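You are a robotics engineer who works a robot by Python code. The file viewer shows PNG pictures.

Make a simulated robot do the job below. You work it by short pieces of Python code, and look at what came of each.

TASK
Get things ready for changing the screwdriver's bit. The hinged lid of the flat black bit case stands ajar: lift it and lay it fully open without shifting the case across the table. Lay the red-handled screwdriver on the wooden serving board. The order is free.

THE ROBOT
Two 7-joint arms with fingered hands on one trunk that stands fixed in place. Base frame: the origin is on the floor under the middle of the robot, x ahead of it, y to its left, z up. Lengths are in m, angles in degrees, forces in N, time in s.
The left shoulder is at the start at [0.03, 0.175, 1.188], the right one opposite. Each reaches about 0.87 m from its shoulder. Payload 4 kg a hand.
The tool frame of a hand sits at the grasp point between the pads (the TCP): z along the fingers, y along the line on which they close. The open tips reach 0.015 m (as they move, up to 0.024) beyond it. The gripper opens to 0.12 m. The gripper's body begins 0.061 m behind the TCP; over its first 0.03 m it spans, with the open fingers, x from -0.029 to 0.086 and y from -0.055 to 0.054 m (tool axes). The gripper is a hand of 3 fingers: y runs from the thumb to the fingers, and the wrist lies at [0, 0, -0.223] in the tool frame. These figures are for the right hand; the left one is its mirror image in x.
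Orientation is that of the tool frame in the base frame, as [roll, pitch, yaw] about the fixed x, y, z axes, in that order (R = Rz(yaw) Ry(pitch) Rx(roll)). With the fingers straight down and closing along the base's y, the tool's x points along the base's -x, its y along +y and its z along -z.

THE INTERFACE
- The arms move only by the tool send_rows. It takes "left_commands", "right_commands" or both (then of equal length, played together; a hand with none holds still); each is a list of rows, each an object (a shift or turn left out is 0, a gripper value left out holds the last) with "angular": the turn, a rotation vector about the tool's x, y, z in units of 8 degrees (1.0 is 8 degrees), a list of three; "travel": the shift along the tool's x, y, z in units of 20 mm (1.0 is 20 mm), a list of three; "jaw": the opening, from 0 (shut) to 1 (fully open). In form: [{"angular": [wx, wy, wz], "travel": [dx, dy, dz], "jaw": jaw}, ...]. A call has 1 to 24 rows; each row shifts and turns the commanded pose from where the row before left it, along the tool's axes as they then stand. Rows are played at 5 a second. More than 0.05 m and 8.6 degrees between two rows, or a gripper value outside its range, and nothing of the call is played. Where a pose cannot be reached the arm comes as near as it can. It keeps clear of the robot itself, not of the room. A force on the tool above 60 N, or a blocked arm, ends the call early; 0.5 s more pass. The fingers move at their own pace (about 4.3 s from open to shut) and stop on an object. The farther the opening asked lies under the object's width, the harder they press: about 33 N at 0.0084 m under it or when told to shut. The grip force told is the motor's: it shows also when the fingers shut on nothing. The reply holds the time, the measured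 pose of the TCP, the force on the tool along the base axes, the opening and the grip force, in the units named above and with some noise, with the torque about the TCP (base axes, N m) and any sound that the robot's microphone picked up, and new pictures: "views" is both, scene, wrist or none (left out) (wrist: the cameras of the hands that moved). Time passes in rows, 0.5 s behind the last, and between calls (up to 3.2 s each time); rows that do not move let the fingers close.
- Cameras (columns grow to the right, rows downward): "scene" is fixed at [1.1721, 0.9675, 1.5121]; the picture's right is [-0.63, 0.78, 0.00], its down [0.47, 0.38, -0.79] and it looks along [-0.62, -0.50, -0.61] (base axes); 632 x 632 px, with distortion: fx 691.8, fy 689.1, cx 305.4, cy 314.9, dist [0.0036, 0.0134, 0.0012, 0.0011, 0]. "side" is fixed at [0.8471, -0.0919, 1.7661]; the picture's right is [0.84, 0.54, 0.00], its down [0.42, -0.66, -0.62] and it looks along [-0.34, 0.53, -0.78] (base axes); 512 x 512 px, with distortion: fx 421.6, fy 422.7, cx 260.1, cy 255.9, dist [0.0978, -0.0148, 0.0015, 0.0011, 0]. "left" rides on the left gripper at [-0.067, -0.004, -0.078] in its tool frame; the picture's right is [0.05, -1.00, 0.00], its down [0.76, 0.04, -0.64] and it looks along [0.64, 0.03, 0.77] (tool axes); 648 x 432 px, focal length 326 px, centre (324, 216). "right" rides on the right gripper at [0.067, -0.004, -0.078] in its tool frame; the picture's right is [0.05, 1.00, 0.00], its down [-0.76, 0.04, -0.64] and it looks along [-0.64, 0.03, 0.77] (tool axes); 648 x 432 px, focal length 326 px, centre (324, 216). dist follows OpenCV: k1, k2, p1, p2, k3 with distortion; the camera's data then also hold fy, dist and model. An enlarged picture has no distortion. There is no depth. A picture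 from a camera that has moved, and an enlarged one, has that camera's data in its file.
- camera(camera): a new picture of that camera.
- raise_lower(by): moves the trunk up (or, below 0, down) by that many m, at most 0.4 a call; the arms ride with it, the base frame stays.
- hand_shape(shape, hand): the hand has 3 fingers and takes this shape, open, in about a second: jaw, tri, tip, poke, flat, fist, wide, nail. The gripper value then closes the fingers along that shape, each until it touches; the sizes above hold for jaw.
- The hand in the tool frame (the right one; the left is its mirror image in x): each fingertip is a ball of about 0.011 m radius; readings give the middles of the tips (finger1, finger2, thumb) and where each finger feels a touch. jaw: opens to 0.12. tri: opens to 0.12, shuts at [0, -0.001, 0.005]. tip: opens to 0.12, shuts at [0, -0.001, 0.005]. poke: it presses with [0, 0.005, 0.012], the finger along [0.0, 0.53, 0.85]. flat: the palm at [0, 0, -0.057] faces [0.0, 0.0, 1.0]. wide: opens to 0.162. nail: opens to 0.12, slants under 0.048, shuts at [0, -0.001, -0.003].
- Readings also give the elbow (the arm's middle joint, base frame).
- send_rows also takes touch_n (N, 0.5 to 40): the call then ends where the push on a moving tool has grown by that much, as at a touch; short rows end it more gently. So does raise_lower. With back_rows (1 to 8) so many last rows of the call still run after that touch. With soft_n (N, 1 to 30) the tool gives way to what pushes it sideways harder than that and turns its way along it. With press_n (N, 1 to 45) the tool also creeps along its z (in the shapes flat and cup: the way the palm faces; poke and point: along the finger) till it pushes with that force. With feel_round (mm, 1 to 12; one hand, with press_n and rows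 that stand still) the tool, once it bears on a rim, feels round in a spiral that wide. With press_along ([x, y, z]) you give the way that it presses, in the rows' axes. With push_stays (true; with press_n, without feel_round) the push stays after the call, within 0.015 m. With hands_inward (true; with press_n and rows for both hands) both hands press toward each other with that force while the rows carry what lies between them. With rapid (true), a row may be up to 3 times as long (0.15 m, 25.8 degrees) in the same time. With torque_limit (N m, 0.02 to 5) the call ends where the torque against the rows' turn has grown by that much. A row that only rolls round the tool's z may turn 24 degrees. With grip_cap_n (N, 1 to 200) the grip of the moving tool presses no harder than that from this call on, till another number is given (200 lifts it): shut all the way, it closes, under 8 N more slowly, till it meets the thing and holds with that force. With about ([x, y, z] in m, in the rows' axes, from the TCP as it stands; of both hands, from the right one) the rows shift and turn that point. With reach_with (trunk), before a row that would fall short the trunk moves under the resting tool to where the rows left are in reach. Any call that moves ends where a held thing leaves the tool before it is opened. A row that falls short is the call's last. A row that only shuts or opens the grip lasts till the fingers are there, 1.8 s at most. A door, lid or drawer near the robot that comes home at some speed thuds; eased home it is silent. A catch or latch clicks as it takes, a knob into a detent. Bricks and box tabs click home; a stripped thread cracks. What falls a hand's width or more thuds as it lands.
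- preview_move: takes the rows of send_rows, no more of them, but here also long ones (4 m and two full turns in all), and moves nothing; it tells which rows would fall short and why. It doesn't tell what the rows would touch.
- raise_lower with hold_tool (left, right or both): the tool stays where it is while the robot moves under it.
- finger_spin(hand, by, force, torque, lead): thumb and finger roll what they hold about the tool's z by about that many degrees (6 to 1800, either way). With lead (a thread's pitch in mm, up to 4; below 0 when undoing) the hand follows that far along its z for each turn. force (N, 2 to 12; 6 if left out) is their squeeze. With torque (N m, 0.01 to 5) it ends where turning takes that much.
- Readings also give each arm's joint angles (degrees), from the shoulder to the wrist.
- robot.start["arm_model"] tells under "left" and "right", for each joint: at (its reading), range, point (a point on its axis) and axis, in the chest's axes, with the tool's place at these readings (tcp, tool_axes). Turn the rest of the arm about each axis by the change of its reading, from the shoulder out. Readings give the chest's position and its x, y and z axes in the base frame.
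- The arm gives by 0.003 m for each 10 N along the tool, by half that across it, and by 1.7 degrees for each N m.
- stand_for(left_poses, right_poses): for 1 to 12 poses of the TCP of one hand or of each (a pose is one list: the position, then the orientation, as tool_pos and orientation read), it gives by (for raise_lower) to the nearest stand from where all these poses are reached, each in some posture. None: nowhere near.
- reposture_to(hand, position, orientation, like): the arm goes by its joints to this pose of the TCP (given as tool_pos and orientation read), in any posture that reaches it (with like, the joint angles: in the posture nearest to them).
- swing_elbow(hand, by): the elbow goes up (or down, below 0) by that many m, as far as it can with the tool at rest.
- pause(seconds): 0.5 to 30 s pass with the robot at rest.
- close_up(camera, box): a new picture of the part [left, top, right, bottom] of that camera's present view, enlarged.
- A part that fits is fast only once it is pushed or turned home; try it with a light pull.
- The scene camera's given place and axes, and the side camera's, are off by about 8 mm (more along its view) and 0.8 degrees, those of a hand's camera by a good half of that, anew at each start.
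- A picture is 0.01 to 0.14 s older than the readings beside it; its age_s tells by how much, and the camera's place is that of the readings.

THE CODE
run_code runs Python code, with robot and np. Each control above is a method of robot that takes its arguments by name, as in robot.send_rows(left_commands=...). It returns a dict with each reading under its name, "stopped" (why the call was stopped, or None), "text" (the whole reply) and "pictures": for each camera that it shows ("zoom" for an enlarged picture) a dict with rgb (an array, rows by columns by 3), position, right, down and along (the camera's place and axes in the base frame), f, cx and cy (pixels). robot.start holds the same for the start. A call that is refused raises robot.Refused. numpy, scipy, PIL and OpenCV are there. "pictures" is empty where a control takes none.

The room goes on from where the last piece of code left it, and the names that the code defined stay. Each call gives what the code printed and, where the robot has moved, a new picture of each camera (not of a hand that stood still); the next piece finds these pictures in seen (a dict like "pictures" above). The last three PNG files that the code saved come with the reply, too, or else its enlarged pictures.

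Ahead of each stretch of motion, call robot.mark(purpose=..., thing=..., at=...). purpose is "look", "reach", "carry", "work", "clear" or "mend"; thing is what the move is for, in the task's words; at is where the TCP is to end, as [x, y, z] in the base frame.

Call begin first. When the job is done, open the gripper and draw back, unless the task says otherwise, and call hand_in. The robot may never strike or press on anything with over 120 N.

Request:
begin()

```text
The code runs in /workdir/runs/start0.
t: 0.0
left_tool_pos: [0.1531, 0.542, 1.0733]
left_orientation: [-180.0, 0.1, 180.0]
left_wrist_force: [0.0, 0.0, 0.0]
left_moment: [0.01, -0.02, -0.01]
left_grip_width: 0.1198
left_grasp_force: 0.1
left_shape: jaw
left_fingertips: [[-0.0148, 0.0714, 0.0053], [0.0149, 0.0709, 0.0052], [-0.0005, -0.0724, 0.003]]
left_joint angles: [32.2, 0.6, -36.4, 115.6, -9.6, 45.5, 27.1]
left_elbow: [0.0444, 0.3214, 1.4879]
right_tool_pos: [0.4446, 0.053, 1.0837]
right_orientation: [180.0, 0.0, 180.0]
right_wrist_force: [0.6, 0.8, -0.5]
right_moment: [0.02, -0.01, 0.0]
right_grip_width: 0.12
right_grasp_force: 0.1
right_shape: jaw
right_fingertips: [[0.0157, 0.0693, 0.0051], [-0.0153, 0.0703, 0.0056], [-0.0001, -0.0718, 0.0019]]
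right_joint angles: [-27.6, 41.1, 5.8, 94.5, -24.5, 58.2, -42.1]
right_elbow: [0.2465, -0.1436, 1.4404]
trunk travel left (down, up): [-0.249, 0.291]
chest position: [0.0009, -0.0003, 1.1871]
chest axes: [[1.0, 0.0, -0.0003], [0.0, 1.0, -0.0001], [0.0003, 0.0001, 1.0]]
at 0 s; pictures: scene, right, left, side
```

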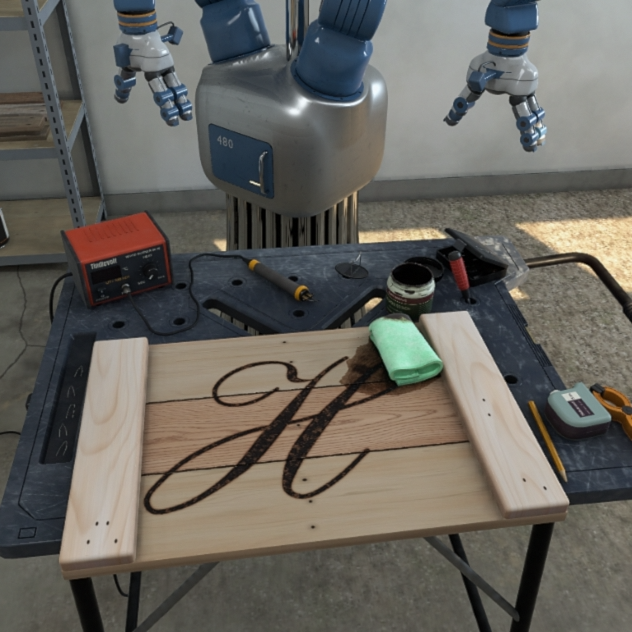

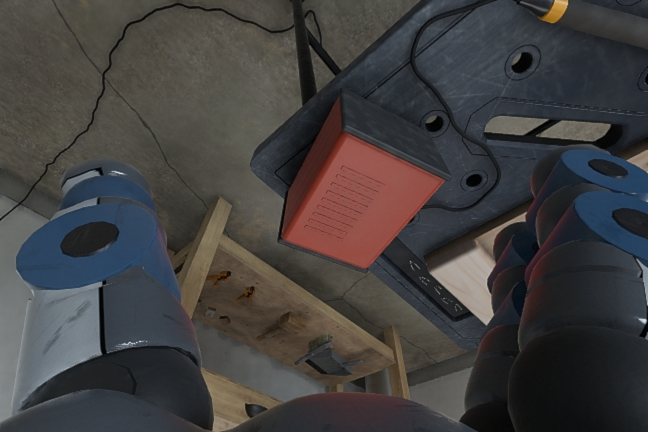

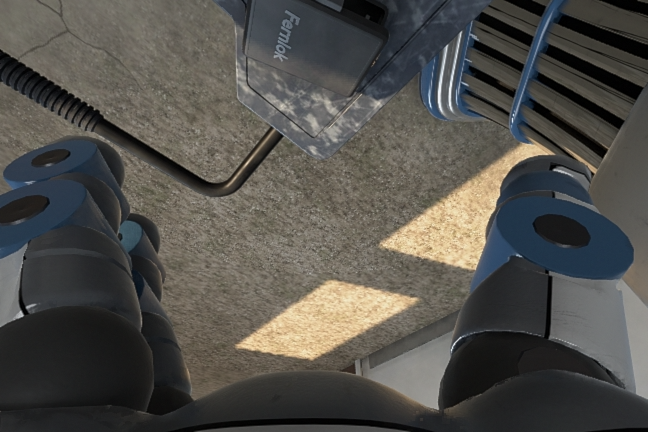

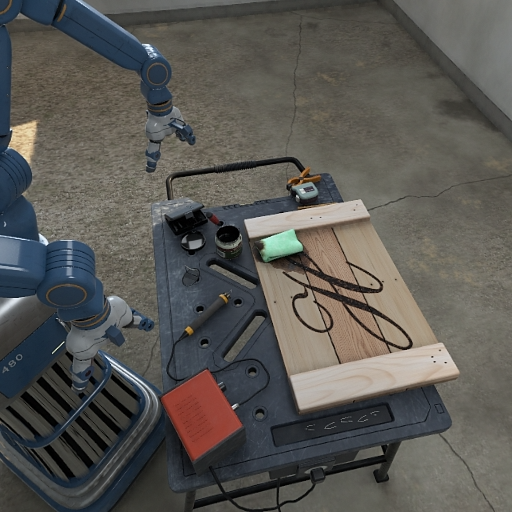

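```python
from PIL import Image
import cv2
print(robot.start.keys())
print(robot.start['arm_model'])
a=robot.close_up(camera='scene',box=[410,205,540,335])
b=robot.close_up(camera='side',box=[150,180,250,280])
c=robot.close_up(camera='left',box=[210,0,450,160])
Z={'a':a['pictures']['zoom'],'b':b['pictures']['zoom'],'c':c['pictures']['zoom']}
for k,v in Z.items():
    print(k,{kk:(vv if kk!='rgb' else vv.shape) for kk,vv in v.items()})
for k,v in robot.start['pictures'].items():
    print(k,{kk:(vv if kk!='rgb' else vv.shape) for kk,vv in v.items()})
```

```text
dict_keys(['stopped', 'text', 't', 'left_tool_pos', 'left_orientation', 'left_wrist_force', 'left_moment', 'left_grip_width', 'left_grasp_force', 'left_shape', 'left_fingertips', 'left_joint angles', 'left_elbow', 'right_tool_pos', 'right_orientation', 'right_wrist_force', 'right_moment', 'right_grip_width', 'right_grasp_force', 'right_shape', 'right_fingertips', 'right_joint angles', 'right_elbow', 'trunk travel left (down, up)', 'chest position', 'chest axes', 'pictures', 'arm_model'])
{'left': {'at': [32.17, 0.6, -36.41, 115.63, -9.63, 45.54, 27.12], 'range': [[-129.0, 129.0], [-84.0, 118.0], [-147.0, 147.0], [2.0, 147.0], [-164.0, 164.0], [-115.0, 115.0], [-172.0, 172.0]], 'point': [[0.0297, 0.1201, -0.1501], [0.0297, 0.1749, 0.0002], [0.0306, 0.2097, 0.0938], [0.0457, 0.3221, 0.3004], [0.0837, 0.4095, 0.2569], [0.1517, 0.5422, 0.1106], [0.1517, 0.5422, 0.0406]], 'axis': [[-0.0002, 0.3428, 0.9394], [-0.5323, 0.7952, -0.2904], [-0.0087, -0.3481, -0.9374], [-0.9309, 0.3453, -0.1196], [-0.3256, -0.6353, 0.7003], [-0.89, 0.4559, -0.0002], [-0.0003, 0.0, 1.0]], 'slides': [False, False, False, False, False, False, False], 'tcp': [0.1518, 0.5422, -0.112], 'tool_axes': [[-1.0, 0.0, -0.0003], [0.0, 1.0, 0.0001], [0.0003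, 0.0, -1.0]]}, 'right': {'at': [-27.55, 41.12, 5.8, 94.52, -24.54, 58.16, -42.13], 'range': [[-129.0, 129.0], [-84.0, 118.0], [-147.0, 147.0], [2.0, 147.0], [-164.0, 164.0], [-115.0, 115.0], [-172.0, 172.0]], 'point': [[0.0297, -0.1202, -0.1501], [0.0297, -0.1751, 0.0002], [0.0879, -0.1724, 0.0813], [0.2459, -0.1432, 0.2537], [0.3246, -0.0784, 0.2297], [0.4437, 0.0532, 0.1195], [0.4437, 0.0532, 0.0495]], 'axis': [[0.0002, 0.343, -0.9394], [-0.4626, 0.8328, 0.304], [0.5828, 0.0273, 0.8121], [-0.5278, 0.7727, 0.3527], [0.57, 0.6301, -0.5274], [-0.7417, 0.6708, -0.0001], [0.0002, 0.0, -1.0]], 'slides': [False, False, False, False, False, False, False], 'tcp': [0.4437, 0.0532, -0.103], 'tool_axes': [[-1.0, 0.0, -0.0002], [0.0, 1.0, 0.0], [0.0002, 0.0, -1.0]]}}
a {'position': array([1.1721, 0.9675, 1.5121]), 'right': array([-0.63  ,  0.7766,  0.    ]), 'down': array([ 0.4714,  0.3824, -0.7947]), 'along': array([-0.6172, -0.5007, -0.607 ]), 'f': 3349.7, 'cx': -504.1, 'cy': 534.2, 'age_s': 0.085, 'rgb': (632, 632, 3)}
b {'position': array([ 0.8471, -0.0919,  1.7661]), 'right': array([0.8418, 0.5398, 0.    ]), 'down': array([ 0.4216, -0.6574, -0.6246]), 'along': array([-0.3372,  0.5258, -0.781 ]), 'f': 2168.0, 'cx': 563.3, 'cy': 388.3, 'age_s': 0.053, 'rgb': (512, 512, 3)}
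c {'position': array([0.2199, 0.5387, 1.1526]), 'right': array([-0.055 , -0.9985,  0.0021]), 'down': array([-0.7642,  0.0435,  0.6434]), 'along': array([-0.6426,  0.0337, -0.7654]), 'f': 880.5, 'cx': 307.8, 'cy': 583.2, 'age_s': 0.025, 'rgb': (432, 648, 3)}
scene {'position': array([1.1721, 0.9675, 1.5121]), 'right': array([-0.63  ,  0.7766,  0.    ]), 'down': array([ 0.4714,  0.3824, -0.7947]), 'along': array([-0.6172, -0.5007, -0.607 ]), 'f': 691.8, 'cx': 305.4, 'cy': 314.9, 'fy': 689.1, 'dist': array([0.0036, 0.0134, 0.0012, 0.0011, 0.    ]), 'model': 'radial', 'age_s': 0.085, 'rgb': (632, 632, 3)}
right {'position': array([0.377 , 0.0481, 1.1612]), 'right': array([-0.0534,  0.9985, -0.    ]), 'down': array([0.7646, 0.0409, 0.6431]), 'along': array([ 0.6422,  0.0343, -0.7658]), 'f': 326.1, 'cx': 324.0, 'cy': 216.0, 'age_s': 0.026, 'rgb': (432, 648, 3)}
left {'position': array([0.2199, 0.5387, 1.1526]), 'right': array([-0.055 , -0.9985,  0.0021]), 'down': array([-0.7642,  0.0435,  0.6434]), 'along': array([-0.6426,  0.0337, -0.7654]), 'f': 326.1, 'cx': 324.0, 'cy': 216.0, 'age_s': 0.025, 'rgb': (432, 648, 3)}
side {'position': array([ 0.8471, -0.0919,  1.7661]), 'right': array([0.8418, 0.5398, 0.    ]), 'down': array([ 0.4216, -0.6574, -0.6246]), 'along': array([-0.3372,  0.5258, -0.781 ]), 'f': 421.6, 'cx': 260.1, 'cy': 255.9, 'fy': 422.7, 'dist': array([ 0.0978, -0.0148,  0.0015,  0.0011,  0.    ]), 'model': 'radial', 'age_s': 0.053, 'rgb': (512, 512, 3)}
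at 0 s; pictures: 002_zoom.png, 003_zoom.png, 004_zoom.png
```

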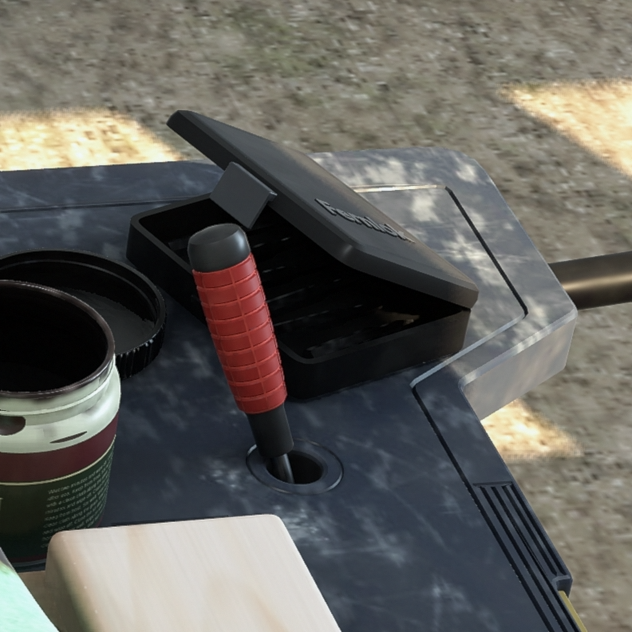

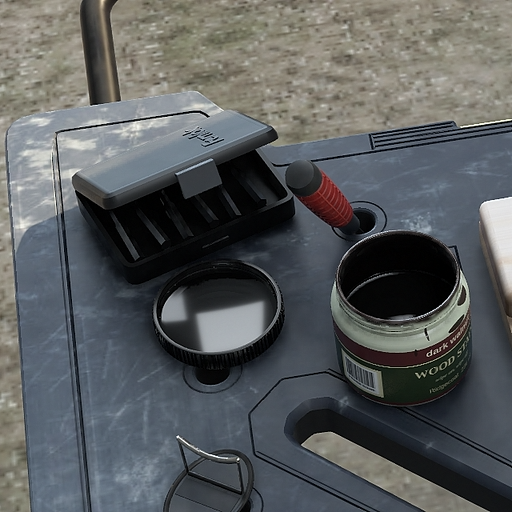

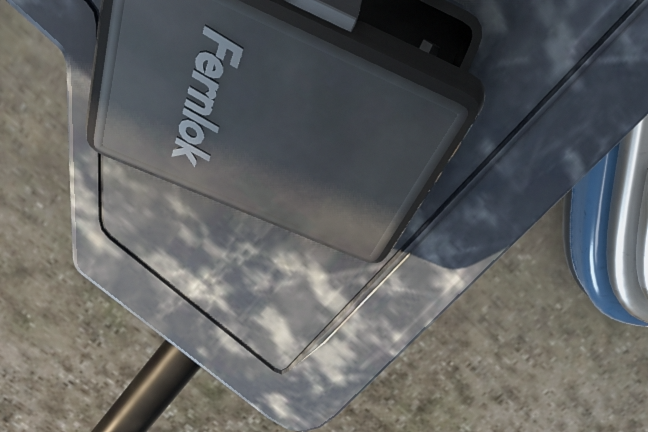

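```python
def ray(p,u,v):
    if 'dist' in p and p.get('dist') is not None:
        K=np.array([[p['f'],0,p['cx']],[0,p.get('fy',p['f']),p['cy']],[0,0,1]])
        x,y=cv2.undistortPoints(np.array([[[u,v]]],float),K,np.array(p['dist'],float))[0,0]
    else:
        x=(u-p['cx'])/p['f'];y=(v-p['cy'])/p.get('fy',p['f'])
    d=np.array(p['along'])+x*np.array(p['right'])+y*np.array(p['down'])
    return np.array(p['position'],float),d/np.linalg.norm(d)
def tri(*obs):
    A=np.zeros((3,3));b=np.zeros(3);rs=[]
    for p,u,v in obs:
        o,d=ray(p,u,v);M=np.eye(3)-np.outer(d,d);A+=M;b+=M@o;rs.append((o,M))
    X=np.linalg.solve(A,b)
    return X,[round(float(np.linalg.norm(M@(X-o))),4) for o,M in rs]
def onz(p,u,v,z):
    o,d=ray(p,u,v);return o+d*(z-o[2])/d[2]
def proj(p,X):
    X=np.array(X,float)-p['position']
    x=X@p['right']/(X@p['along']);y=X@p['down']/(X@p['along'])
    if p.get('dist') is not None:
        k1,k2,p1,p2,k3=p['dist'];r=x*x+y*y;s=1+k1*r+k2*r*r
        x,y=x*s+2*p1*x*y+p2*(r+2*x*x),y*s+p1*(r+2*y*y)+2*p2*x*y
    return np.array([p['cx']+p['f']*x,p['cy']+p.get('fy',p['f'])*y])
np.set_printoptions(precision=4,suppress=True)
A,B,C=Z['a'],Z['b'],Z['c']
print('sd top',tri((A,216,236),(B,300,174)))
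print('hole',tri((A,295,466),(B,358,218)))
print('lid front corner near sd',tri((A,347,250),(B,274,130)))
print('lid front corner far',tri((A,178,113),(B,107,199),(C,480,95)))
print('lid hinge corner near',tri((A,476,287),(B,229,112),(C,93,148)))
print('lid hinge corner far',tri((B,74,178),(C,378,260)))
print('table line corner',tri((A,447,187),(B,55,131),(C,281,372)))
print('table line corner2',tri((A,527,314),(C,102,230)))
d=robot.close_up(camera='scene',box=[430,215,520,305])['pictures']['zoom']
e=robot.close_up(camera='side',box=[158,190,228,260])['pictures']['zoom']
f=robot.close_up(camera='side',box=[220,170,470,420])['pictures']['zoom']
```

```text
sd top (array([0.2628, 0.5452, 0.8961]), [0.0021, 0.0021])
hole (array([0.2643, 0.5891, 0.8205]), [0.0013, 0.0013])
lid front corner near sd (array([0.22  , 0.5753, 0.8818]), [0.0015, 0.0015])
lid front corner far (array([0.167 , 0.486 , 0.8763]), [0.0068, 0.0041, 0.0079])
lid hinge corner near (array([0.154 , 0.6052, 0.8432]), [0.0051, 0.0065, 0.0083])
lid hinge corner far (array([0.1015, 0.5195, 0.8236]), [0.0022, 0.0022])
table line corner (array([0.0591, 0.5512, 0.8202]), [0.005, 0.0049, 0.0079])
table line corner2 (array([0.1191, 0.6143, 0.8222]), [0.0056, 0.0056])
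at 0 s; pictures: 005_zoom.png, 006_zoom.png, 007_zoom.png
```

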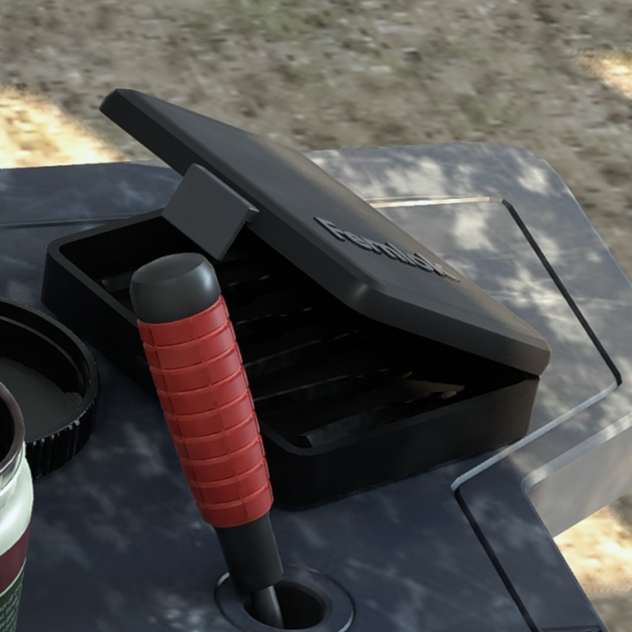

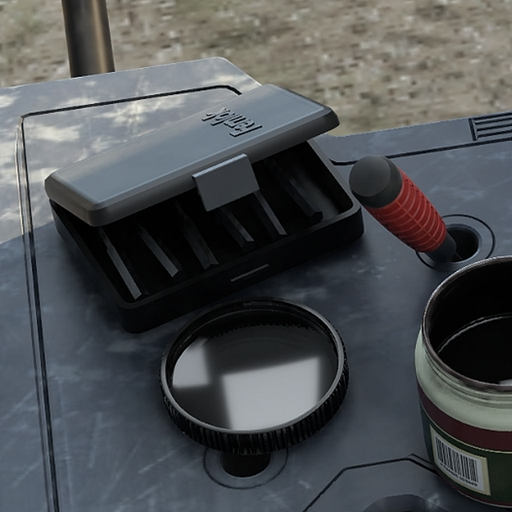

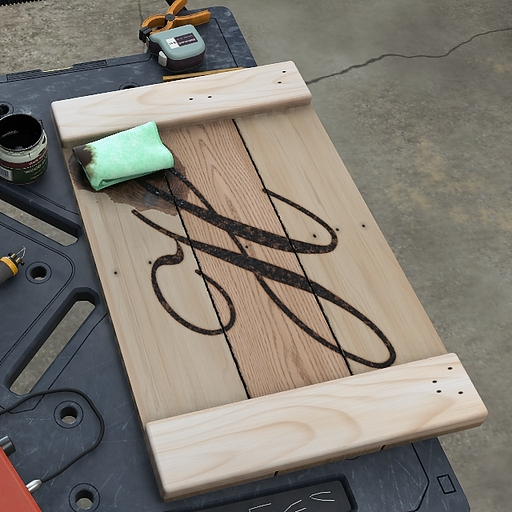

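```python
D,E,F=d,e,f
def zoom(cam,box):
    return robot.close_up(camera=cam,box=box)['pictures']['zoom']
G=zoom('scene',[40,190,260,410])
H=zoom('side',[145,335,305,495])
I=zoom('right',[240,0,648,272])
```

```text
at 0 s; pictures: 008_zoom.png, 009_zoom.png, 010_zoom.png
```

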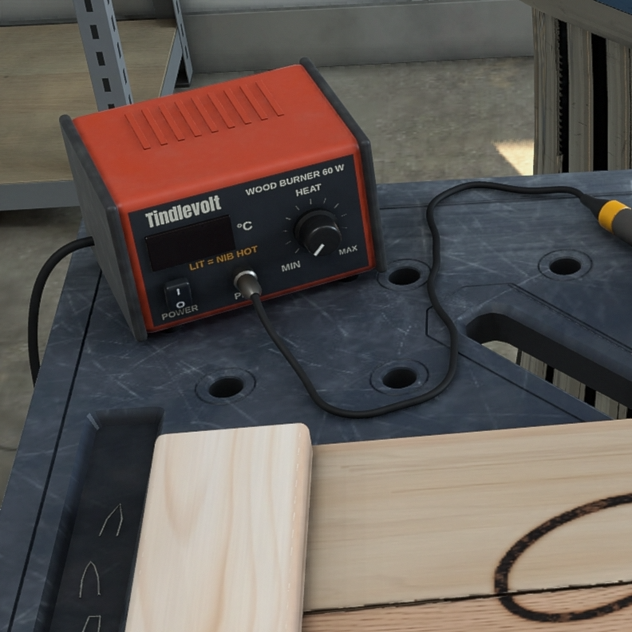

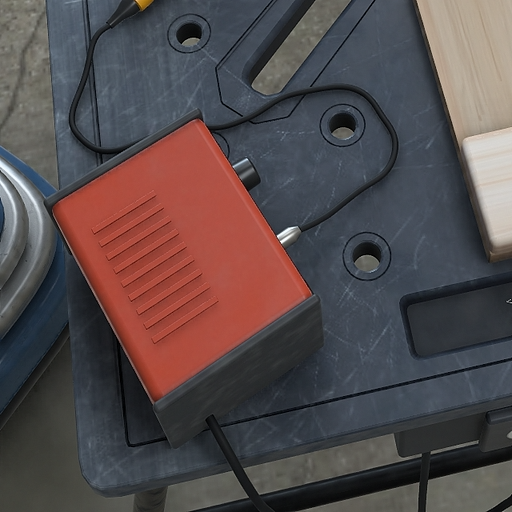

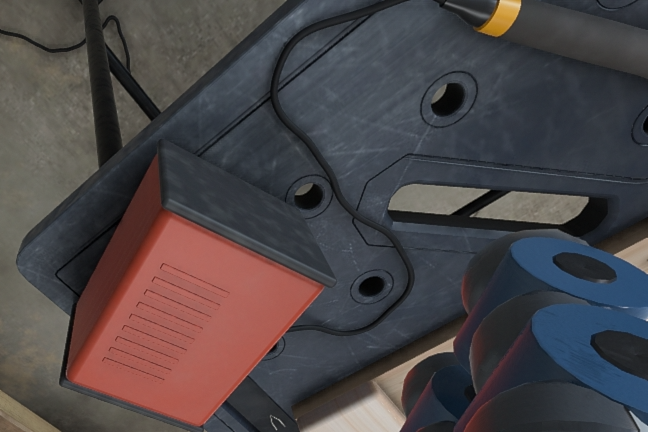

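```python
J=zoom('scene',[425,25,565,165])
K_=zoom('side',[120,85,220,185])
L=zoom('scene',[320,260,632,572])
```

```text
at 0 s; pictures: 011_zoom.png, 012_zoom.png, 013_zoom.png
```

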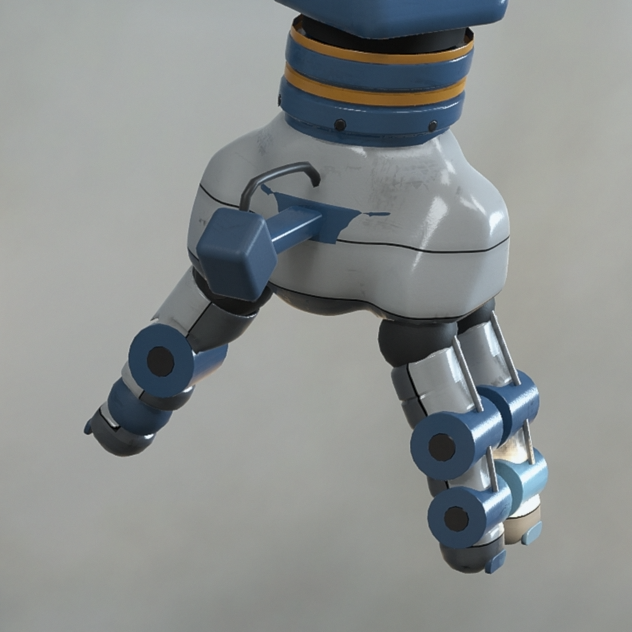

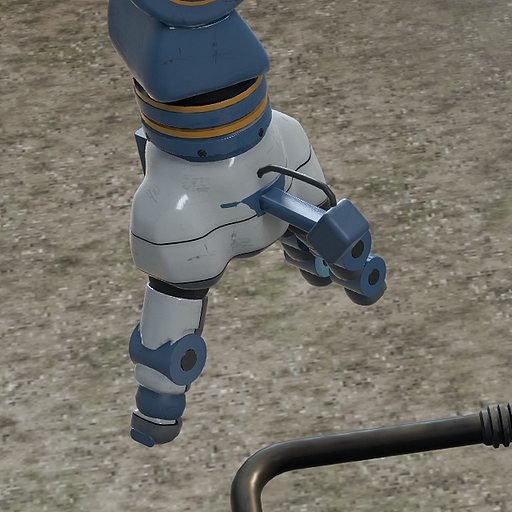

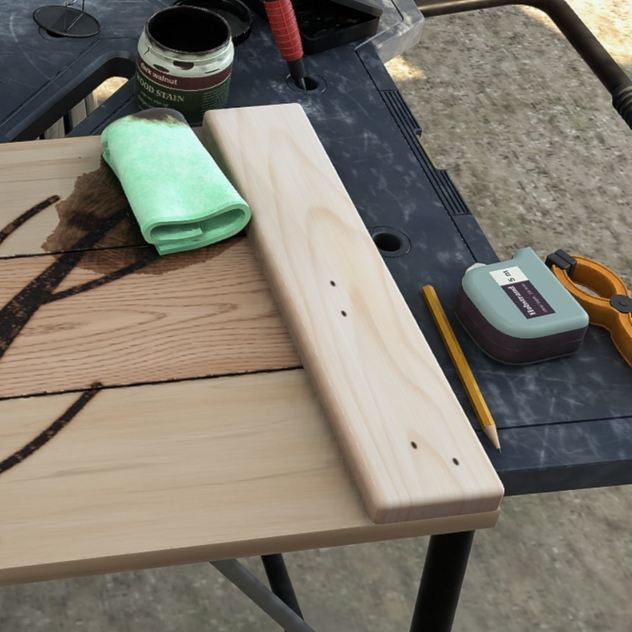

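```python
M=zoom('scene',[90,10,220,140])
N=zoom('side',[55,290,165,400])
O=zoom('side',[230,160,390,320])
```

```text
at 0 s; pictures: 014_zoom.png, 015_zoom.png, 016_zoom.png
```

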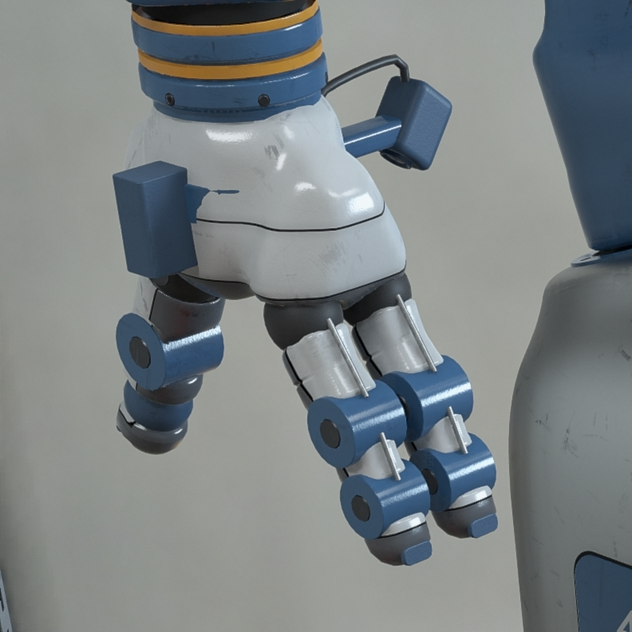

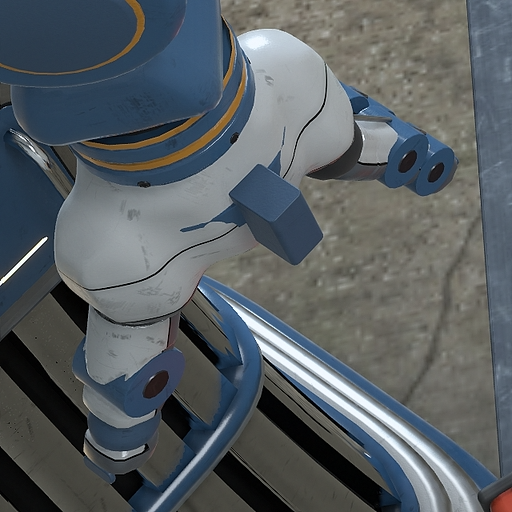

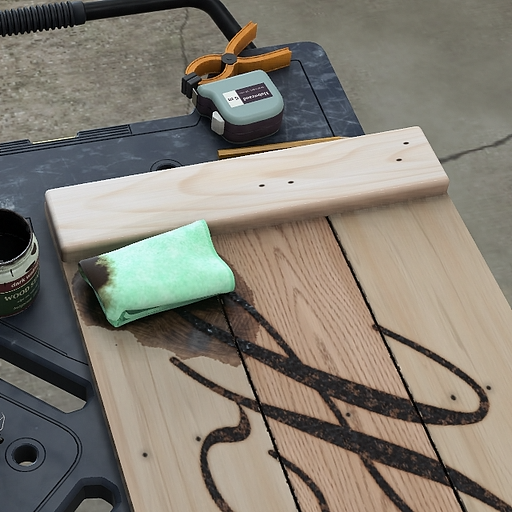

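```python
from scipy.spatial.transform import Rotation as Rot
from scipy.optimize import least_squares
S=robot.start
def Rof(o): return Rot.from_euler('xyz',o,degrees=True).as_matrix()
def tips(r,h): return np.array(r[h+'_tool_pos'])+np.array(r[h+'_fingertips'])@Rof(r[h+'_orientation']).T
lt,rt=tips(S,'left'),tips(S,'right')
for nm,p,t in [('J',J,lt),('K',K_,lt),('M',M,rt),('N',N,rt)]:
    print(nm,[proj(p,x).round() for x in t])
camof={}
for p in (A,D,G,J,L,M): p['cam']='scene'
for p in (B,E,F,H,K_,N,O): p['cam']='side'
C['cam']='left';I['cam']='right'
for k,v in S['pictures'].items(): v['cam']=k
pts=[ # obs, ontable
 ([(G,226,386),(H,367,256)],1),
 ([(G,400,377),(H,343,125),(I,372,286)],1),
 ([(G,565,266),(H,189,33),(I,448,99)],1),
 ([(G,404,276),(I,308,196)],1),
 ([(A,295,466),(E,455,243)],1),
 ([(D,505,200),(E,22,117),(C,281,372)],1),
 ([(D,620,381),(C,102,230)],1),
 ([(L,333,284),(O,262,185)],0),([(L,344,314),(O,291,182)],0),([(L,414,445),(O,399,160)],0),([(L,456,461),(O,405,143)],0),
 ([(D,193,165),(E,194,175)],0),([(D,222,259),(E,259,189)],0),([(D,162,214),(E,206,211)],0),
]
known=[(J,123,428,lt[2]),(J,471,543,lt[0]),(J,512,517,lt[1]),(K_,157,420,lt[2]),(K_,364,285,lt[0]),(M,152,420,rt[2]),(M,397,535,rt[1]),(M,464,508,rt[0]),(N,120,441,rt[2])]
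cams=['scene','side','left','right']
def corr(p,par):
    q=dict(p);i=cams.index(p['cam']);x=par[6*i:6*i+6]
    Rc=np.array([p['right'],p['down'],p['along']]).T
    q['position']=p['position']+Rc@x[:3]
    R2=Rc@Rot.from_rotvec(x[3:]).as_matrix()
    q['right'],q['down'],q['along']=R2.T
    return q
def res(x):
    par=x[:24];zt=x[24];P=x[25:].reshape(-1,3);r=[]
    for i in range(4):
        s=1 if i<2 else .55
        r+=list(par[6*i:6*i+3]/(np.array([.005,.005,.009])*s))+list(par[6*i+3:6*i+6]/(np.radians(.5)*s))
    for (obs,ot),X in zip(pts,P):
        for p,u,v in obs:
            dist=np.linalg.norm(X-p['position'])
            r+=list((proj(corr(p,par),X)-[u,v])/p['f']*dist/0.0006)
        if ot: r.append((X[2]-zt)/0.0005)
    for p,u,v,X in known:
        dist=np.linalg.norm(X-p['position'])
        r+=list((proj(corr(p,par),X)-[u,v])/p['f']*dist/0.0015)
    return np.array(r)
def BA():
    x0=np.r_[np.zeros(24),.82,np.concatenate([tri(*o)[0] for o,_ in pts])]
    s=least_squares(res,x0,x_scale=0.01)
    return s
s=BA();PAR=s.x[:24];ZT=s.x[24]
print(s.cost,ZT);print(PAR.reshape(4,6));print(s.x[25:].reshape(-1,3));print(s.fun.round(1))
```

```text
J [array([508., 562.]), array([543., 534.]), array([157., 441.])]
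K [array([353., 274.]), array([308., 256.]), array([146., 410.])]
M [array([494., 520.]), array([429., 549.]), array([189., 431.])]
N [array([356., 126.]), array([417., 162.]), array([110., 433.])]
7.483050630095452 0.810731829365284
[[ 0.0018  0.0019 -0.0012 -0.0027  0.007   0.0053]
 [-0.0016  0.0007 -0.0019  0.0053 -0.002  -0.0021]
 [ 0.0018  0.0009  0.0006 -0.0013  0.0017  0.0014]
 [-0.0021  0.0008  0.0016 -0.0017 -0.0011 -0.0027]]
[[0.6694 0.179  0.8108]
 [0.602  0.2504 0.8107]
 [0.4605 0.2483 0.8108]
 [0.5297 0.1779 0.8106]
 [0.2526 0.5977 0.8107]
 [0.0478 0.5562 0.8108]
 [0.1104 0.6195 0.8107]
 [0.4931 0.7389 0.8461]
 [0.514  0.7575 0.846 ]
 [0.5869 0.8395 0.8461]
 [0.5821 0.8639 0.8458]
 [0.1821 0.5246 0.8744]
 [0.1982 0.5429 0.8608]
 [0.1887 0.521  0.8612]]
[ 0.4  0.4 -0.1 -0.3  0.8  0.6 -0.3  0.1 -0.2  0.6 -0.2 -0.2  0.7  0.3
  0.1 -0.3  0.3  0.3 -0.8  0.3  0.3 -0.4 -0.2 -0.6  0.1  0.1 -0.1  0.1
  0.1 -0.5  0.3 -0.3 -0.1  0.3 -0.1  0.   0.4 -0.3  0.6  0.4 -0.2 -0.3
  0.2  0.6 -0.4 -0.3  0.5 -0.3  0.1 -0.1  0.   0.1 -0.  -0.5  0.5 -0.
 -0.5 -0.   0.3  0.1  0.3 -0.2  0.2 -0.2 -0.1  0.2 -0.2  0.1  0.3  0.1
 -0.1  0.   0.1 -0.3  0.2 -0.2 -0.3  0.  -0.   0.   0.   0.6 -0.6  0.3
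  0.8 -0.5  0.5 -0.3 -0.7 -0.1  0.1 -0.  -0.1  0.5 -0.6  0.8  0.5 -0.8
 -0.  -0.2  0.3 -0.4  0.1  0.3 -0.2 -0.6  0.5 -1.  -0.1 -0.2 -0.5]
at 0 s; pictures: none, as the robot has not moved
```

```python
cA,cB,cC,cD,cE,cF,cL,cO=[corr(p,PAR) for p in (A,B,C,D,E,F,L,O)]
cS=corr(S['pictures']['scene'],PAR);cSd=corr(S['pictures']['side'],PAR)
print('sd top',tri((cD,170,269),(cE,370,173)))
print('sd red top',tri((cD,180,305),(cE,380,186)))
print('sd red bottom',tri((cD,238,508),(cE,430,235)))
print('sd black bottom',tri((cD,258,577),(cE,444,249)))
print('lid front corner near sd',tri((cD,357,290),(cE,331,109)))
print('lid front corner far',tri((cD,118,90),(cE,92,208)))
print('lid hinge corner near',tri((cD,546,345),(cE,270,85),(cC,97,146)))
print('lid hinge corner far',tri((cE,49,177),(cC,377,254)))
print('base front near top',tri((cD,297,455),(cE,360,206)))
print('base front far top',tri((cD,48,244),(cE,127,309)))
print('base front near bottom',onz(cD,297,510,ZT),onz(cE,363,234,ZT))
print('base front far bottom',onz(cD,42,300,ZT),onz(cE,130,333,ZT))
print('base hinge near bottom',onz(cD,527,437,ZT))
print('jar top',tri((cL,187,30),(cB,399,278)), 'edges',onz(cB,336,280,.88),onz(cB,462,276,.88))
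print('jar lid',onz(cE,254,365,ZT+.013),onz(cE,161,375,ZT+.013),onz(cE,348,358,ZT+.013))
print('board nails',tri((cS,312,527),(cF,363,227)),tri((cS,284,342),(cF,116,272)))
for uv in [(204,110),(301,104),(503,492),(376,505)]: print('rail',onz(cL,*uv,.846))
for uv in [(94,341),(147,338),(135,557),(60,563)]: print('rail2',onz(cS,*uv,.846))
for uv in [(102,135),(185,112),(250,215),(160,252)]: print('cloth',onz(cL,*uv,.84))
print('table edge',[onz(cA,*uv,ZT) for uv in [(470,152),(575,310),(460,380),(570,580),(0,172)]])
print('handle',tri((cS,585,258),(cSd,171,178)))
```

```text
sd top (array([0.2504, 0.5535, 0.8887]), [0.0003, 0.0003])
sd red top (array([0.2511, 0.5573, 0.8796]), [0.0005, 0.0005])
sd red bottom (array([0.2533, 0.5813, 0.8316]), [0.0007, 0.0007])
sd black bottom (array([0.253 , 0.5896, 0.8149]), [0.0003, 0.0003])
lid front corner near sd (array([0.2063, 0.5838, 0.8739]), [0.0018, 0.0018])
lid front corner far (array([0.1578, 0.4897, 0.8723]), [0.0004, 0.0004])
lid hinge corner near (array([0.1459, 0.6104, 0.8365]), [0.0002, 0.0009, 0.0011])
lid hinge corner far (array([0.1044, 0.5168, 0.8376]), [0.0006, 0.0006])
base front near top (array([0.218 , 0.58  , 0.8286]), [0.0004, 0.0004])
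base front far top (array([0.1728, 0.4825, 0.829 ]), [0.0005, 0.0005])
base front near bottom [0.2154 0.5813 0.8107] [0.2166 0.5808 0.8107]
base front far bottom [0.1705 0.4823 0.8107] [0.1699 0.4837 0.8107]
base hinge near bottom [0.1496 0.612  0.8107]
jar top (array([0.339 , 0.5253, 0.8797]), [0.0003, 0.0003]) edges [0.3113 0.5049 0.88  ] [0.3677 0.5448 0.88  ]
jar lid [0.2324 0.4897 0.8237] [0.2043 0.4652 0.8237] [0.262  0.5133 0.8237]
board nails (array([0.788 , 0.673 , 0.8268]), [0.0005, 0.0005]) (array([0.5524, 0.4343, 0.8297]), [0.0003, 0.0003])
rail [0.381  0.5707 0.846 ]
rail [0.3268 0.6263 0.846 ]
rail [0.5864 0.8942 0.846 ]
rail [0.6404 0.8409 0.846 ]
rail2 [0.7439 0.2217 0.846 ]
rail2 [0.6895 0.2787 0.846 ]
rail2 [0.9477 0.555  0.846 ]
rail2 [1.0026 0.4976 0.846 ]
cloth [0.4503 0.5221 0.84  ]
cloth [0.3854 0.5567 0.84  ]
cloth [0.4605 0.6576 0.84  ]
cloth [0.5335 0.6278 0.84  ]
table edge [array([0.0165, 0.5513, 0.8107]), array([0.098 , 0.6329, 0.8107]), array([0.1674, 0.6196, 0.8107]), array([0.2532, 0.701 , 0.8107]), array([0.1478, 0.4113, 0.8107])]
handle (array([-0.0297,  0.6923,  0.7927]), [0.001, 0.001])
at 0 s; pictures: none, as the robot has not moved
```

```python
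def caseframe(c):
    a=np.radians(c['yaw']);u=np.array([np.cos(a),np.sin(a),0]) # hinge -> front
    w=np.array([-np.sin(a),np.cos(a),0]) # along hinge
    return np.array([c['x'],c['y'],ZT+c['hb']]),u,w
def boxedges(o,a,b,c):
    P=[o+i*a+j*b+k*c for i in (0,1) for j in (0,1) for k in (0,1)]
    return [(P[i],P[j]) for i in range(8) for j in range(i) if bin(i^j).count('1')==1]
def caseedges(c):
    h,u,w=caseframe(c);z=np.array([0,0,1.]);t=np.radians(c['ang'])
    r=u*np.cos(t)+z*np.sin(t);n=-u*np.sin(t)+z*np.cos(t)
    o=h-w*c['L']/2
    return boxedges(o,u*c['W'],w*c['L'],-z*c['hb'])+boxedges(o,r*c['W'],w*c['L'],n*c['hl'])
def overlay(p,edges,name,gam=0.6,col=(0,255,0)):
    im=(255*(p['rgb']/255.)**gam).astype(np.uint8).copy()
    for a,b in edges:
        cv2.line(im,tuple((proj(p,a)*16).astype(int)),tuple((proj(p,b)*16).astype(int)),col,1,cv2.LINE_AA,4)
    Image.fromarray(im).save(name)
case=dict(x=0.1265,y=0.5625,yaw=-25,L=0.113,W=0.0755,hb=0.0185,hl=0.009,ang=30)
for p,n in ((cD,'o1.png'),(cE,'o2.png'),(cC,'o3.png')): overlay(p,caseedges(case),n)
```

```text
at 0 s; pictures: o1.png, o2.png, o3.png
```

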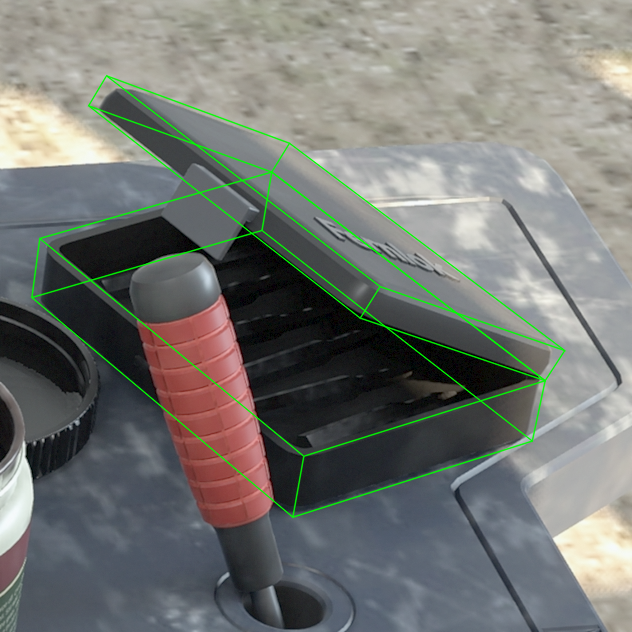

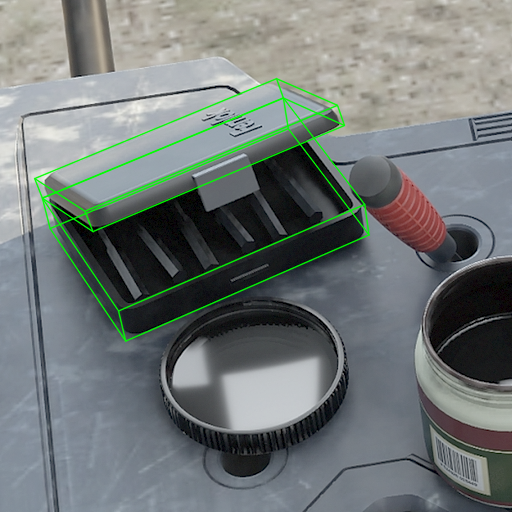

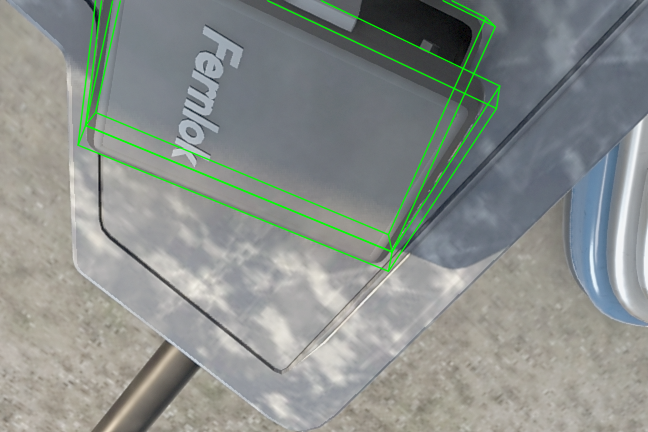

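```python
from scipy.spatial.transform import Slerp, RotationSpline
from scipy.interpolate import CubicSpline, PchipInterpolator
cJ,cK=corr(J,PAR),corr(K_,PAR)
p0=np.array(S['left_tool_pos']);R0=Rof(S['left_orientation'])
tl=lambda X:(X-p0)@R0
for nm,a,b in [('thumb disc',(159,361),(189,360)),('f disc1',(442,447),(357,249)),('f disc2',(456,518),(373,277)),('cam box',(237,252),(338,232))]:
    X,e=tri((cJ,*a),(cK,*b));print(nm,tl(X),e)
case=dict(x=0.1270,y=0.5627,yaw=-25,L=0.111,W=0.0755,hb=0.0185,hl=0.009,ang=30)
Hh,U,W=caseframe(case);UP=np.array([0,0,1.])
def lidpt(th,r,n,w):
    t=np.radians(th);return Hh+W*w+r*(U*np.cos(t)+UP*np.sin(t))+n*(-U*np.sin(t)+UP*np.cos(t))
def Rlid(tilt,roll=0):
    Rb=np.array([-W,-U,-UP]).T
    return Rot.from_rotvec(W*np.radians(tilt)).as_matrix()@Rot.from_rotvec(U*np.radians(roll)).as_matrix()@Rb
def eul(R): return list(Rot.from_matrix(R).as_euler('xyz',degrees=True))
def rows_from(p,R,poses,jaw=None):
    rows=[]
    for i,(q,Q) in enumerate(poses):
        r=dict(travel=list(map(float,R.T@(q-p)/0.02)),angular=list(map(float,np.degrees(Rot.from_matrix(R.T@Q).as_rotvec())/8)))
        if jaw is not None: r['jaw']=float(jaw[i] if hasattr(jaw,'__len__') else jaw)
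        rows.append(r);p,R=q,Q
    return rows
def maxstep(rows): return max(np.linalg.norm(r['travel'])*.02 for r in rows),max(np.linalg.norm(r['angular'])*8 for r in rows)
sd_top=np.array([0.2504,0.5535,0.8887]);sd_d=np.array([0.253,0.5896,0.8149])-sd_top;sd_d/=np.linalg.norm(sd_d)
R1=Rlid(40,10);print(R1)
th=np.array([0,-0.034,0.005])
pe=lidpt(30,.074,-.015,-.027)-R1@th
print('engaged tcp',pe,'wrist',pe+R1@[0,0,-.223])
cb=pe+R1@np.array([-.075,-.004,-.087]);print('cam',cb,np.linalg.norm(cb-sd_top), 'sd top in tool',(sd_top-pe)@R1)
def Rsd(al,psi):
    n0=UP-sd_d*(UP@sd_d);n0/=np.linalg.norm(n0)
    n=Rot.from_rotvec(-sd_d*np.radians(psi)).apply(n0)
    a=np.radians(al);z=np.cos(a)*sd_d-np.sin(a)*n
    x=-(np.sin(a)*sd_d+np.cos(a)*n)
    return np.array([x,np.cross(z,x),z]).T
poses=[(pe,R1)]
for a,t in [(60,40),(90,25),(120,10),(150,5),(180,5)]:
    Rr=Rlid(t,10);poses.append((lidpt(a,.076,-.011,-.027)-Rr@th,Rr))
for al,psi in [(70,10),(65,10),(70,25)]:
    Rg=Rsd(al,psi);pg=sd_top+sd_d*.032
    print(Rg)
    r=robot.preview_move(left_commands=rows_from(p0,R0,poses+[(pg-Rg[:,2]*.04,Rg),(pg,Rg),(pg-sd_d*.1,Rg)]))
    print(r['text'])
```

```text
thumb disc [-0.0149 -0.0556 -0.0294] [0.0002, 0.0002]
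f disc1 [-0.0275  0.0579 -0.0301] [0.0002, 0.0002]
f disc2 [-0.0267  0.0673 -0.0072] [0.0002, 0.0002]
cam box [-0.0767 -0.0041 -0.0952] [0.0006, 0.0006]
[[-0.5174 -0.6943 -0.5003]
 [-0.8454  0.3237  0.4249]
 [-0.133   0.6428 -0.7544]]
engaged tcp [0.1594 0.5169 0.8789] wrist [0.2709 0.4221 1.0471]
cam [0.2445 0.542  0.9519] 0.06451776107155903 sd top in tool [-0.0794 -0.045  -0.0374]
[[ 0.0078 -0.9935  0.1139]
 [-0.7186 -0.0848 -0.6902]
 [ 0.6954 -0.0765 -0.7146]]
every row is in reach
left fingertips at the last pose, as now bent (base frame): [[0.177, 0.525, 0.932], [0.177, 0.504, 0.953], [0.319, 0.528, 0.955]]
[[ 0.0177 -0.9935  0.1128]
 [-0.776  -0.0848 -0.625 ]
 [ 0.6305 -0.0765 -0.7724]]
every row is in reach
left fingertips at the last pose, as now bent (base frame): [[0.177, 0.526, 0.933], [0.177, 0.503, 0.952], [0.319, 0.528, 0.955]]
[[ 0.0945 -0.9312  0.352 ]
 [-0.7007 -0.3134 -0.641 ]
 [ 0.7072 -0.1861 -0.6821]]
every row is in reach
left fingertips at the last pose, as now bent (base frame): [[0.181, 0.509, 0.925], [0.184, 0.488, 0.946], [0.315, 0.544, 0.963]]
at 0 s; pictures: scene, side
```

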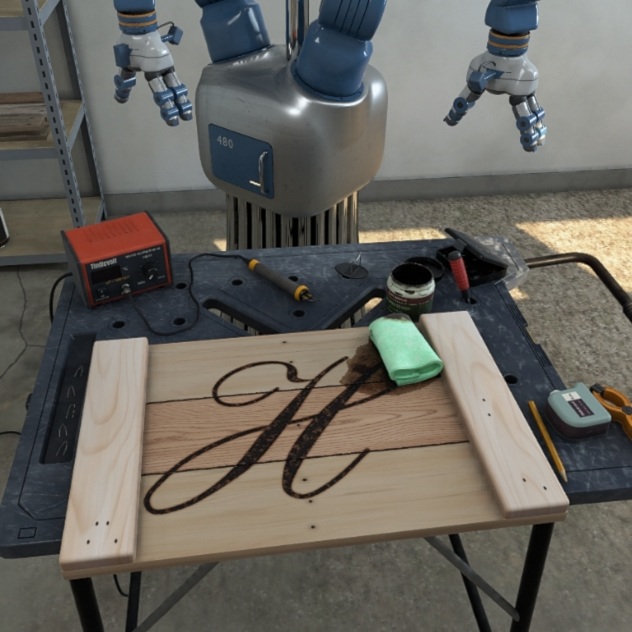

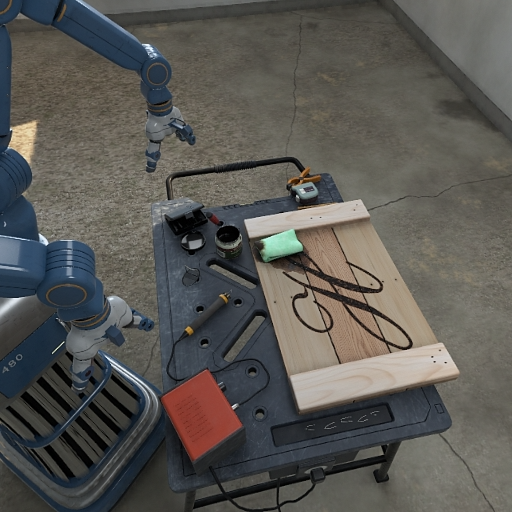

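```python
def ease(n):
    t=np.arange(1,n+1)/n
    return 0.8*(3*t**2-2*t**3)+0.2*t
def path(keys,n,ts=None,off=np.zeros(3)):
    # keys: (position of the point 'off' of the tool, R); returns TCP poses
    P=np.array([k[0] for k in keys]);Rs=Rot.from_matrix([k[1] for k in keys])
    if ts is None:
        dd=np.linalg.norm(np.diff(P,axis=0),axis=1)+0.1*(Rs[:-1].inv()*Rs[1:]).magnitude()
        ts=np.r_[0,np.cumsum(dd)]/dd.sum()
    sp=PchipInterpolator(ts,P);sl=Slerp(ts,Rs)
    out=[]
    for s_ in np.clip(ease(n),0,ts[-1]):
        Q=sl(s_).as_matrix();out.append((sp(s_)-Q@off,Q))
    return out
last=S
def cur(): return np.array(last['left_tool_pos']),Rof(last['left_orientation'])
def go(poses,jaw=None,**kw):
    global last
    p,R=cur();rows=rows_from(p,R,poses,jaw);print('max step',maxstep(rows))
    last=robot.send_rows(left_commands=rows,**kw)
    print('\n'.join(l for l in last['text'].split('\n') if not l.startswith('right')))
    p,R=cur();print('err',p-poses[-1][0],np.degrees(Rot.from_matrix(R.T@poses[-1][1]).magnitude()))
W0=-0.027
pre=lidpt(30,.098,-.013,W0)
keys=[(p0+R0@th,R0),(pre+UP*.045+U*.006,Rlid(36,9)),(pre,R1)]
ps=path(keys,18,ts=[0,.84,1],off=th)
for q,Q in ps: 
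    t=q+Q@th-Hh;print(np.array([t@U,t@W,t[2]]))
print(robot.preview_move(left_commands=rows_from(p0,R0,ps))['text'])
robot.mark(purpose='reach',thing='lid of the bit case',at=list(map(float,ps[-1][0])))
go(ps,jaw=0.38)
```

```text
[ 0.0493 -0.0381  0.2371]
[ 0.0535 -0.0373  0.2335]
[ 0.0589 -0.0363  0.2281]
[ 0.065  -0.0351  0.221 ]
[ 0.0712 -0.0338  0.2119]
[ 0.0771 -0.0325  0.2009]
[ 0.0825 -0.0312  0.1882]
[ 0.0872 -0.0301  0.1739]
[ 0.0909 -0.0291  0.1584]
[ 0.0937 -0.0283  0.1421]
[ 0.0956 -0.0276  0.1256]
[ 0.0967 -0.0272  0.1092]
[ 0.0973 -0.027   0.0936]
[ 0.0973 -0.027   0.0792]
[ 0.0959 -0.027   0.0651]
[ 0.094  -0.0269  0.0526]
[ 0.0923 -0.027   0.0432]
[ 0.0914 -0.027   0.0377]
every row is in reach
left fingertips at the last pose, as now bent (base frame): [[0.132, 0.547, 0.939], [0.116, 0.521, 0.935], [0.224, 0.487, 0.846]]
max step (np.float64(0.01543632824352625), np.float64(6.578838310691422))
t: 4.1
left_tool_pos: [0.1754, 0.5096, 0.8942]
left_orientation: [139.7, 7.7, -121.5]
left_wrist_force: [-0.3, 0.8, -0.6]
left_moment: [0.02, -0.03, 0.02]
left_grip_width: 0.045
left_grasp_force: 0.1
left_shape: jaw
left_fingertips: [[-0.0142, 0.0328, 0.0049], [0.0144, 0.033, 0.0051], [0.0006, -0.0343, 0.003]]
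left_joint angles: [7.8, 49.5, -47.0, 122.5, -58.8, 25.5, 171.3]
left_elbow: [0.2924, 0.3021, 1.3493]
left joints allow a turn about the tool's z of: [350.0, -110.0]
trunk travel left (down, up): [-0.249, 0.291]
chest position: [0.0006, -0.0005, 1.1866]
chest axes: [[1.0, 0.0, -0.0003], [0.0, 1.0, 0.0], [0.0003, 0.0, 1.0]]
err [-0.0019  0.0011  0.0016] 0.15157102723569774
at 4 s; pictures: scene, left, side
```

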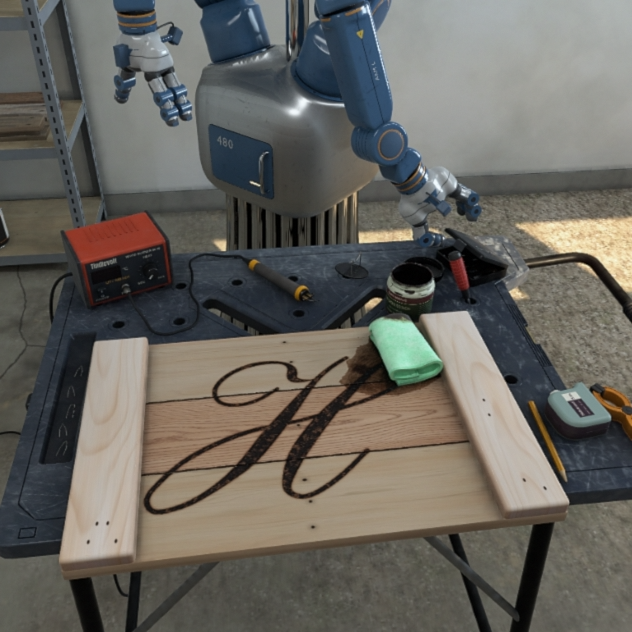

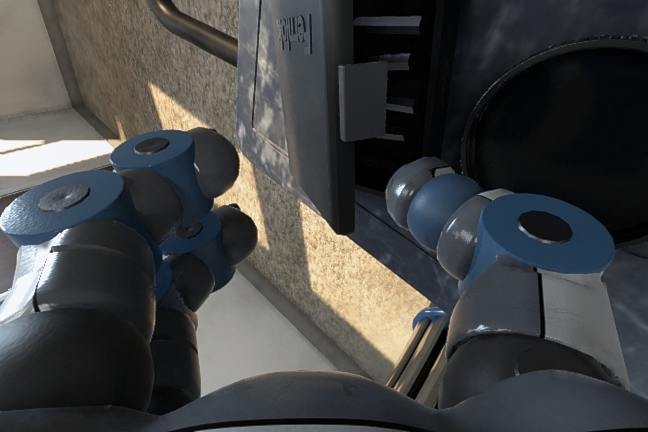

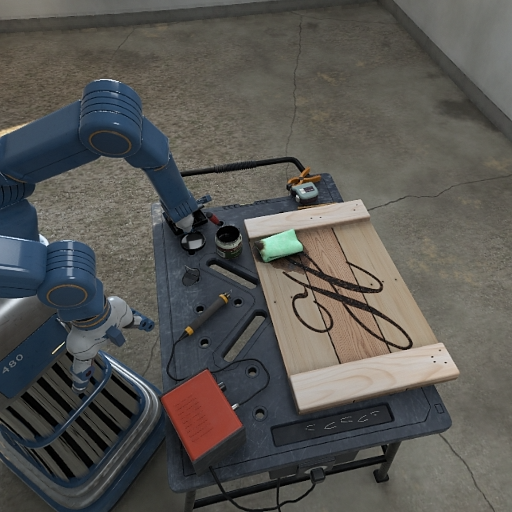

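```python
def cc(p,cam):
    p=dict(p);p['cam']=cam;return corr(p,PAR)
P1=cc(seen['left'],'left')
def circ(p,X,r):
    a,b=p['right'],p['down'];v=X-p['position'];v/=np.linalg.norm(v);a=np.cross(v,b);a/=np.linalg.norm(a);b=np.cross(v,a)
    Q=[X+r*(a*np.cos(t)+b*np.sin(t)) for t in np.linspace(0,2*np.pi,25)];return list(zip(Q[:-1],Q[1:]))
z1=cc(zoom('left',[180,0,540,240]),'left')
z2=cc(zoom('scene',[390,160,540,310]),'scene')
tp=tips(last,'left')
for p,n in((z1,'o1.png'),(z2,'o2.png')):
    overlay(p,caseedges(case)+sum([circ(p,t,.011) for t in tp],[]),n)
p,R=cur()
poses=[(pe,R1)]
for a,t in [(45,40),(60,38),(75,33),(90,26),(105,19),(120,12),(135,8),(150,5),(165,5),(180,5)]:
    Rr=Rlid(t,10);poses.append((lidpt(a,.076,-.011,W0)-Rr@th,Rr))
print(robot.preview_move(left_commands=rows_from(p,R,poses))['text'])
```

```text
every row is in reach
left fingertips at the last pose, as now bent (base frame): [[-0.007, 0.611, 0.85], [-0.02, 0.584, 0.845], [0.047, 0.569, 0.843]]
at 4 s; pictures: scene, side, o1.png, o2.png
```

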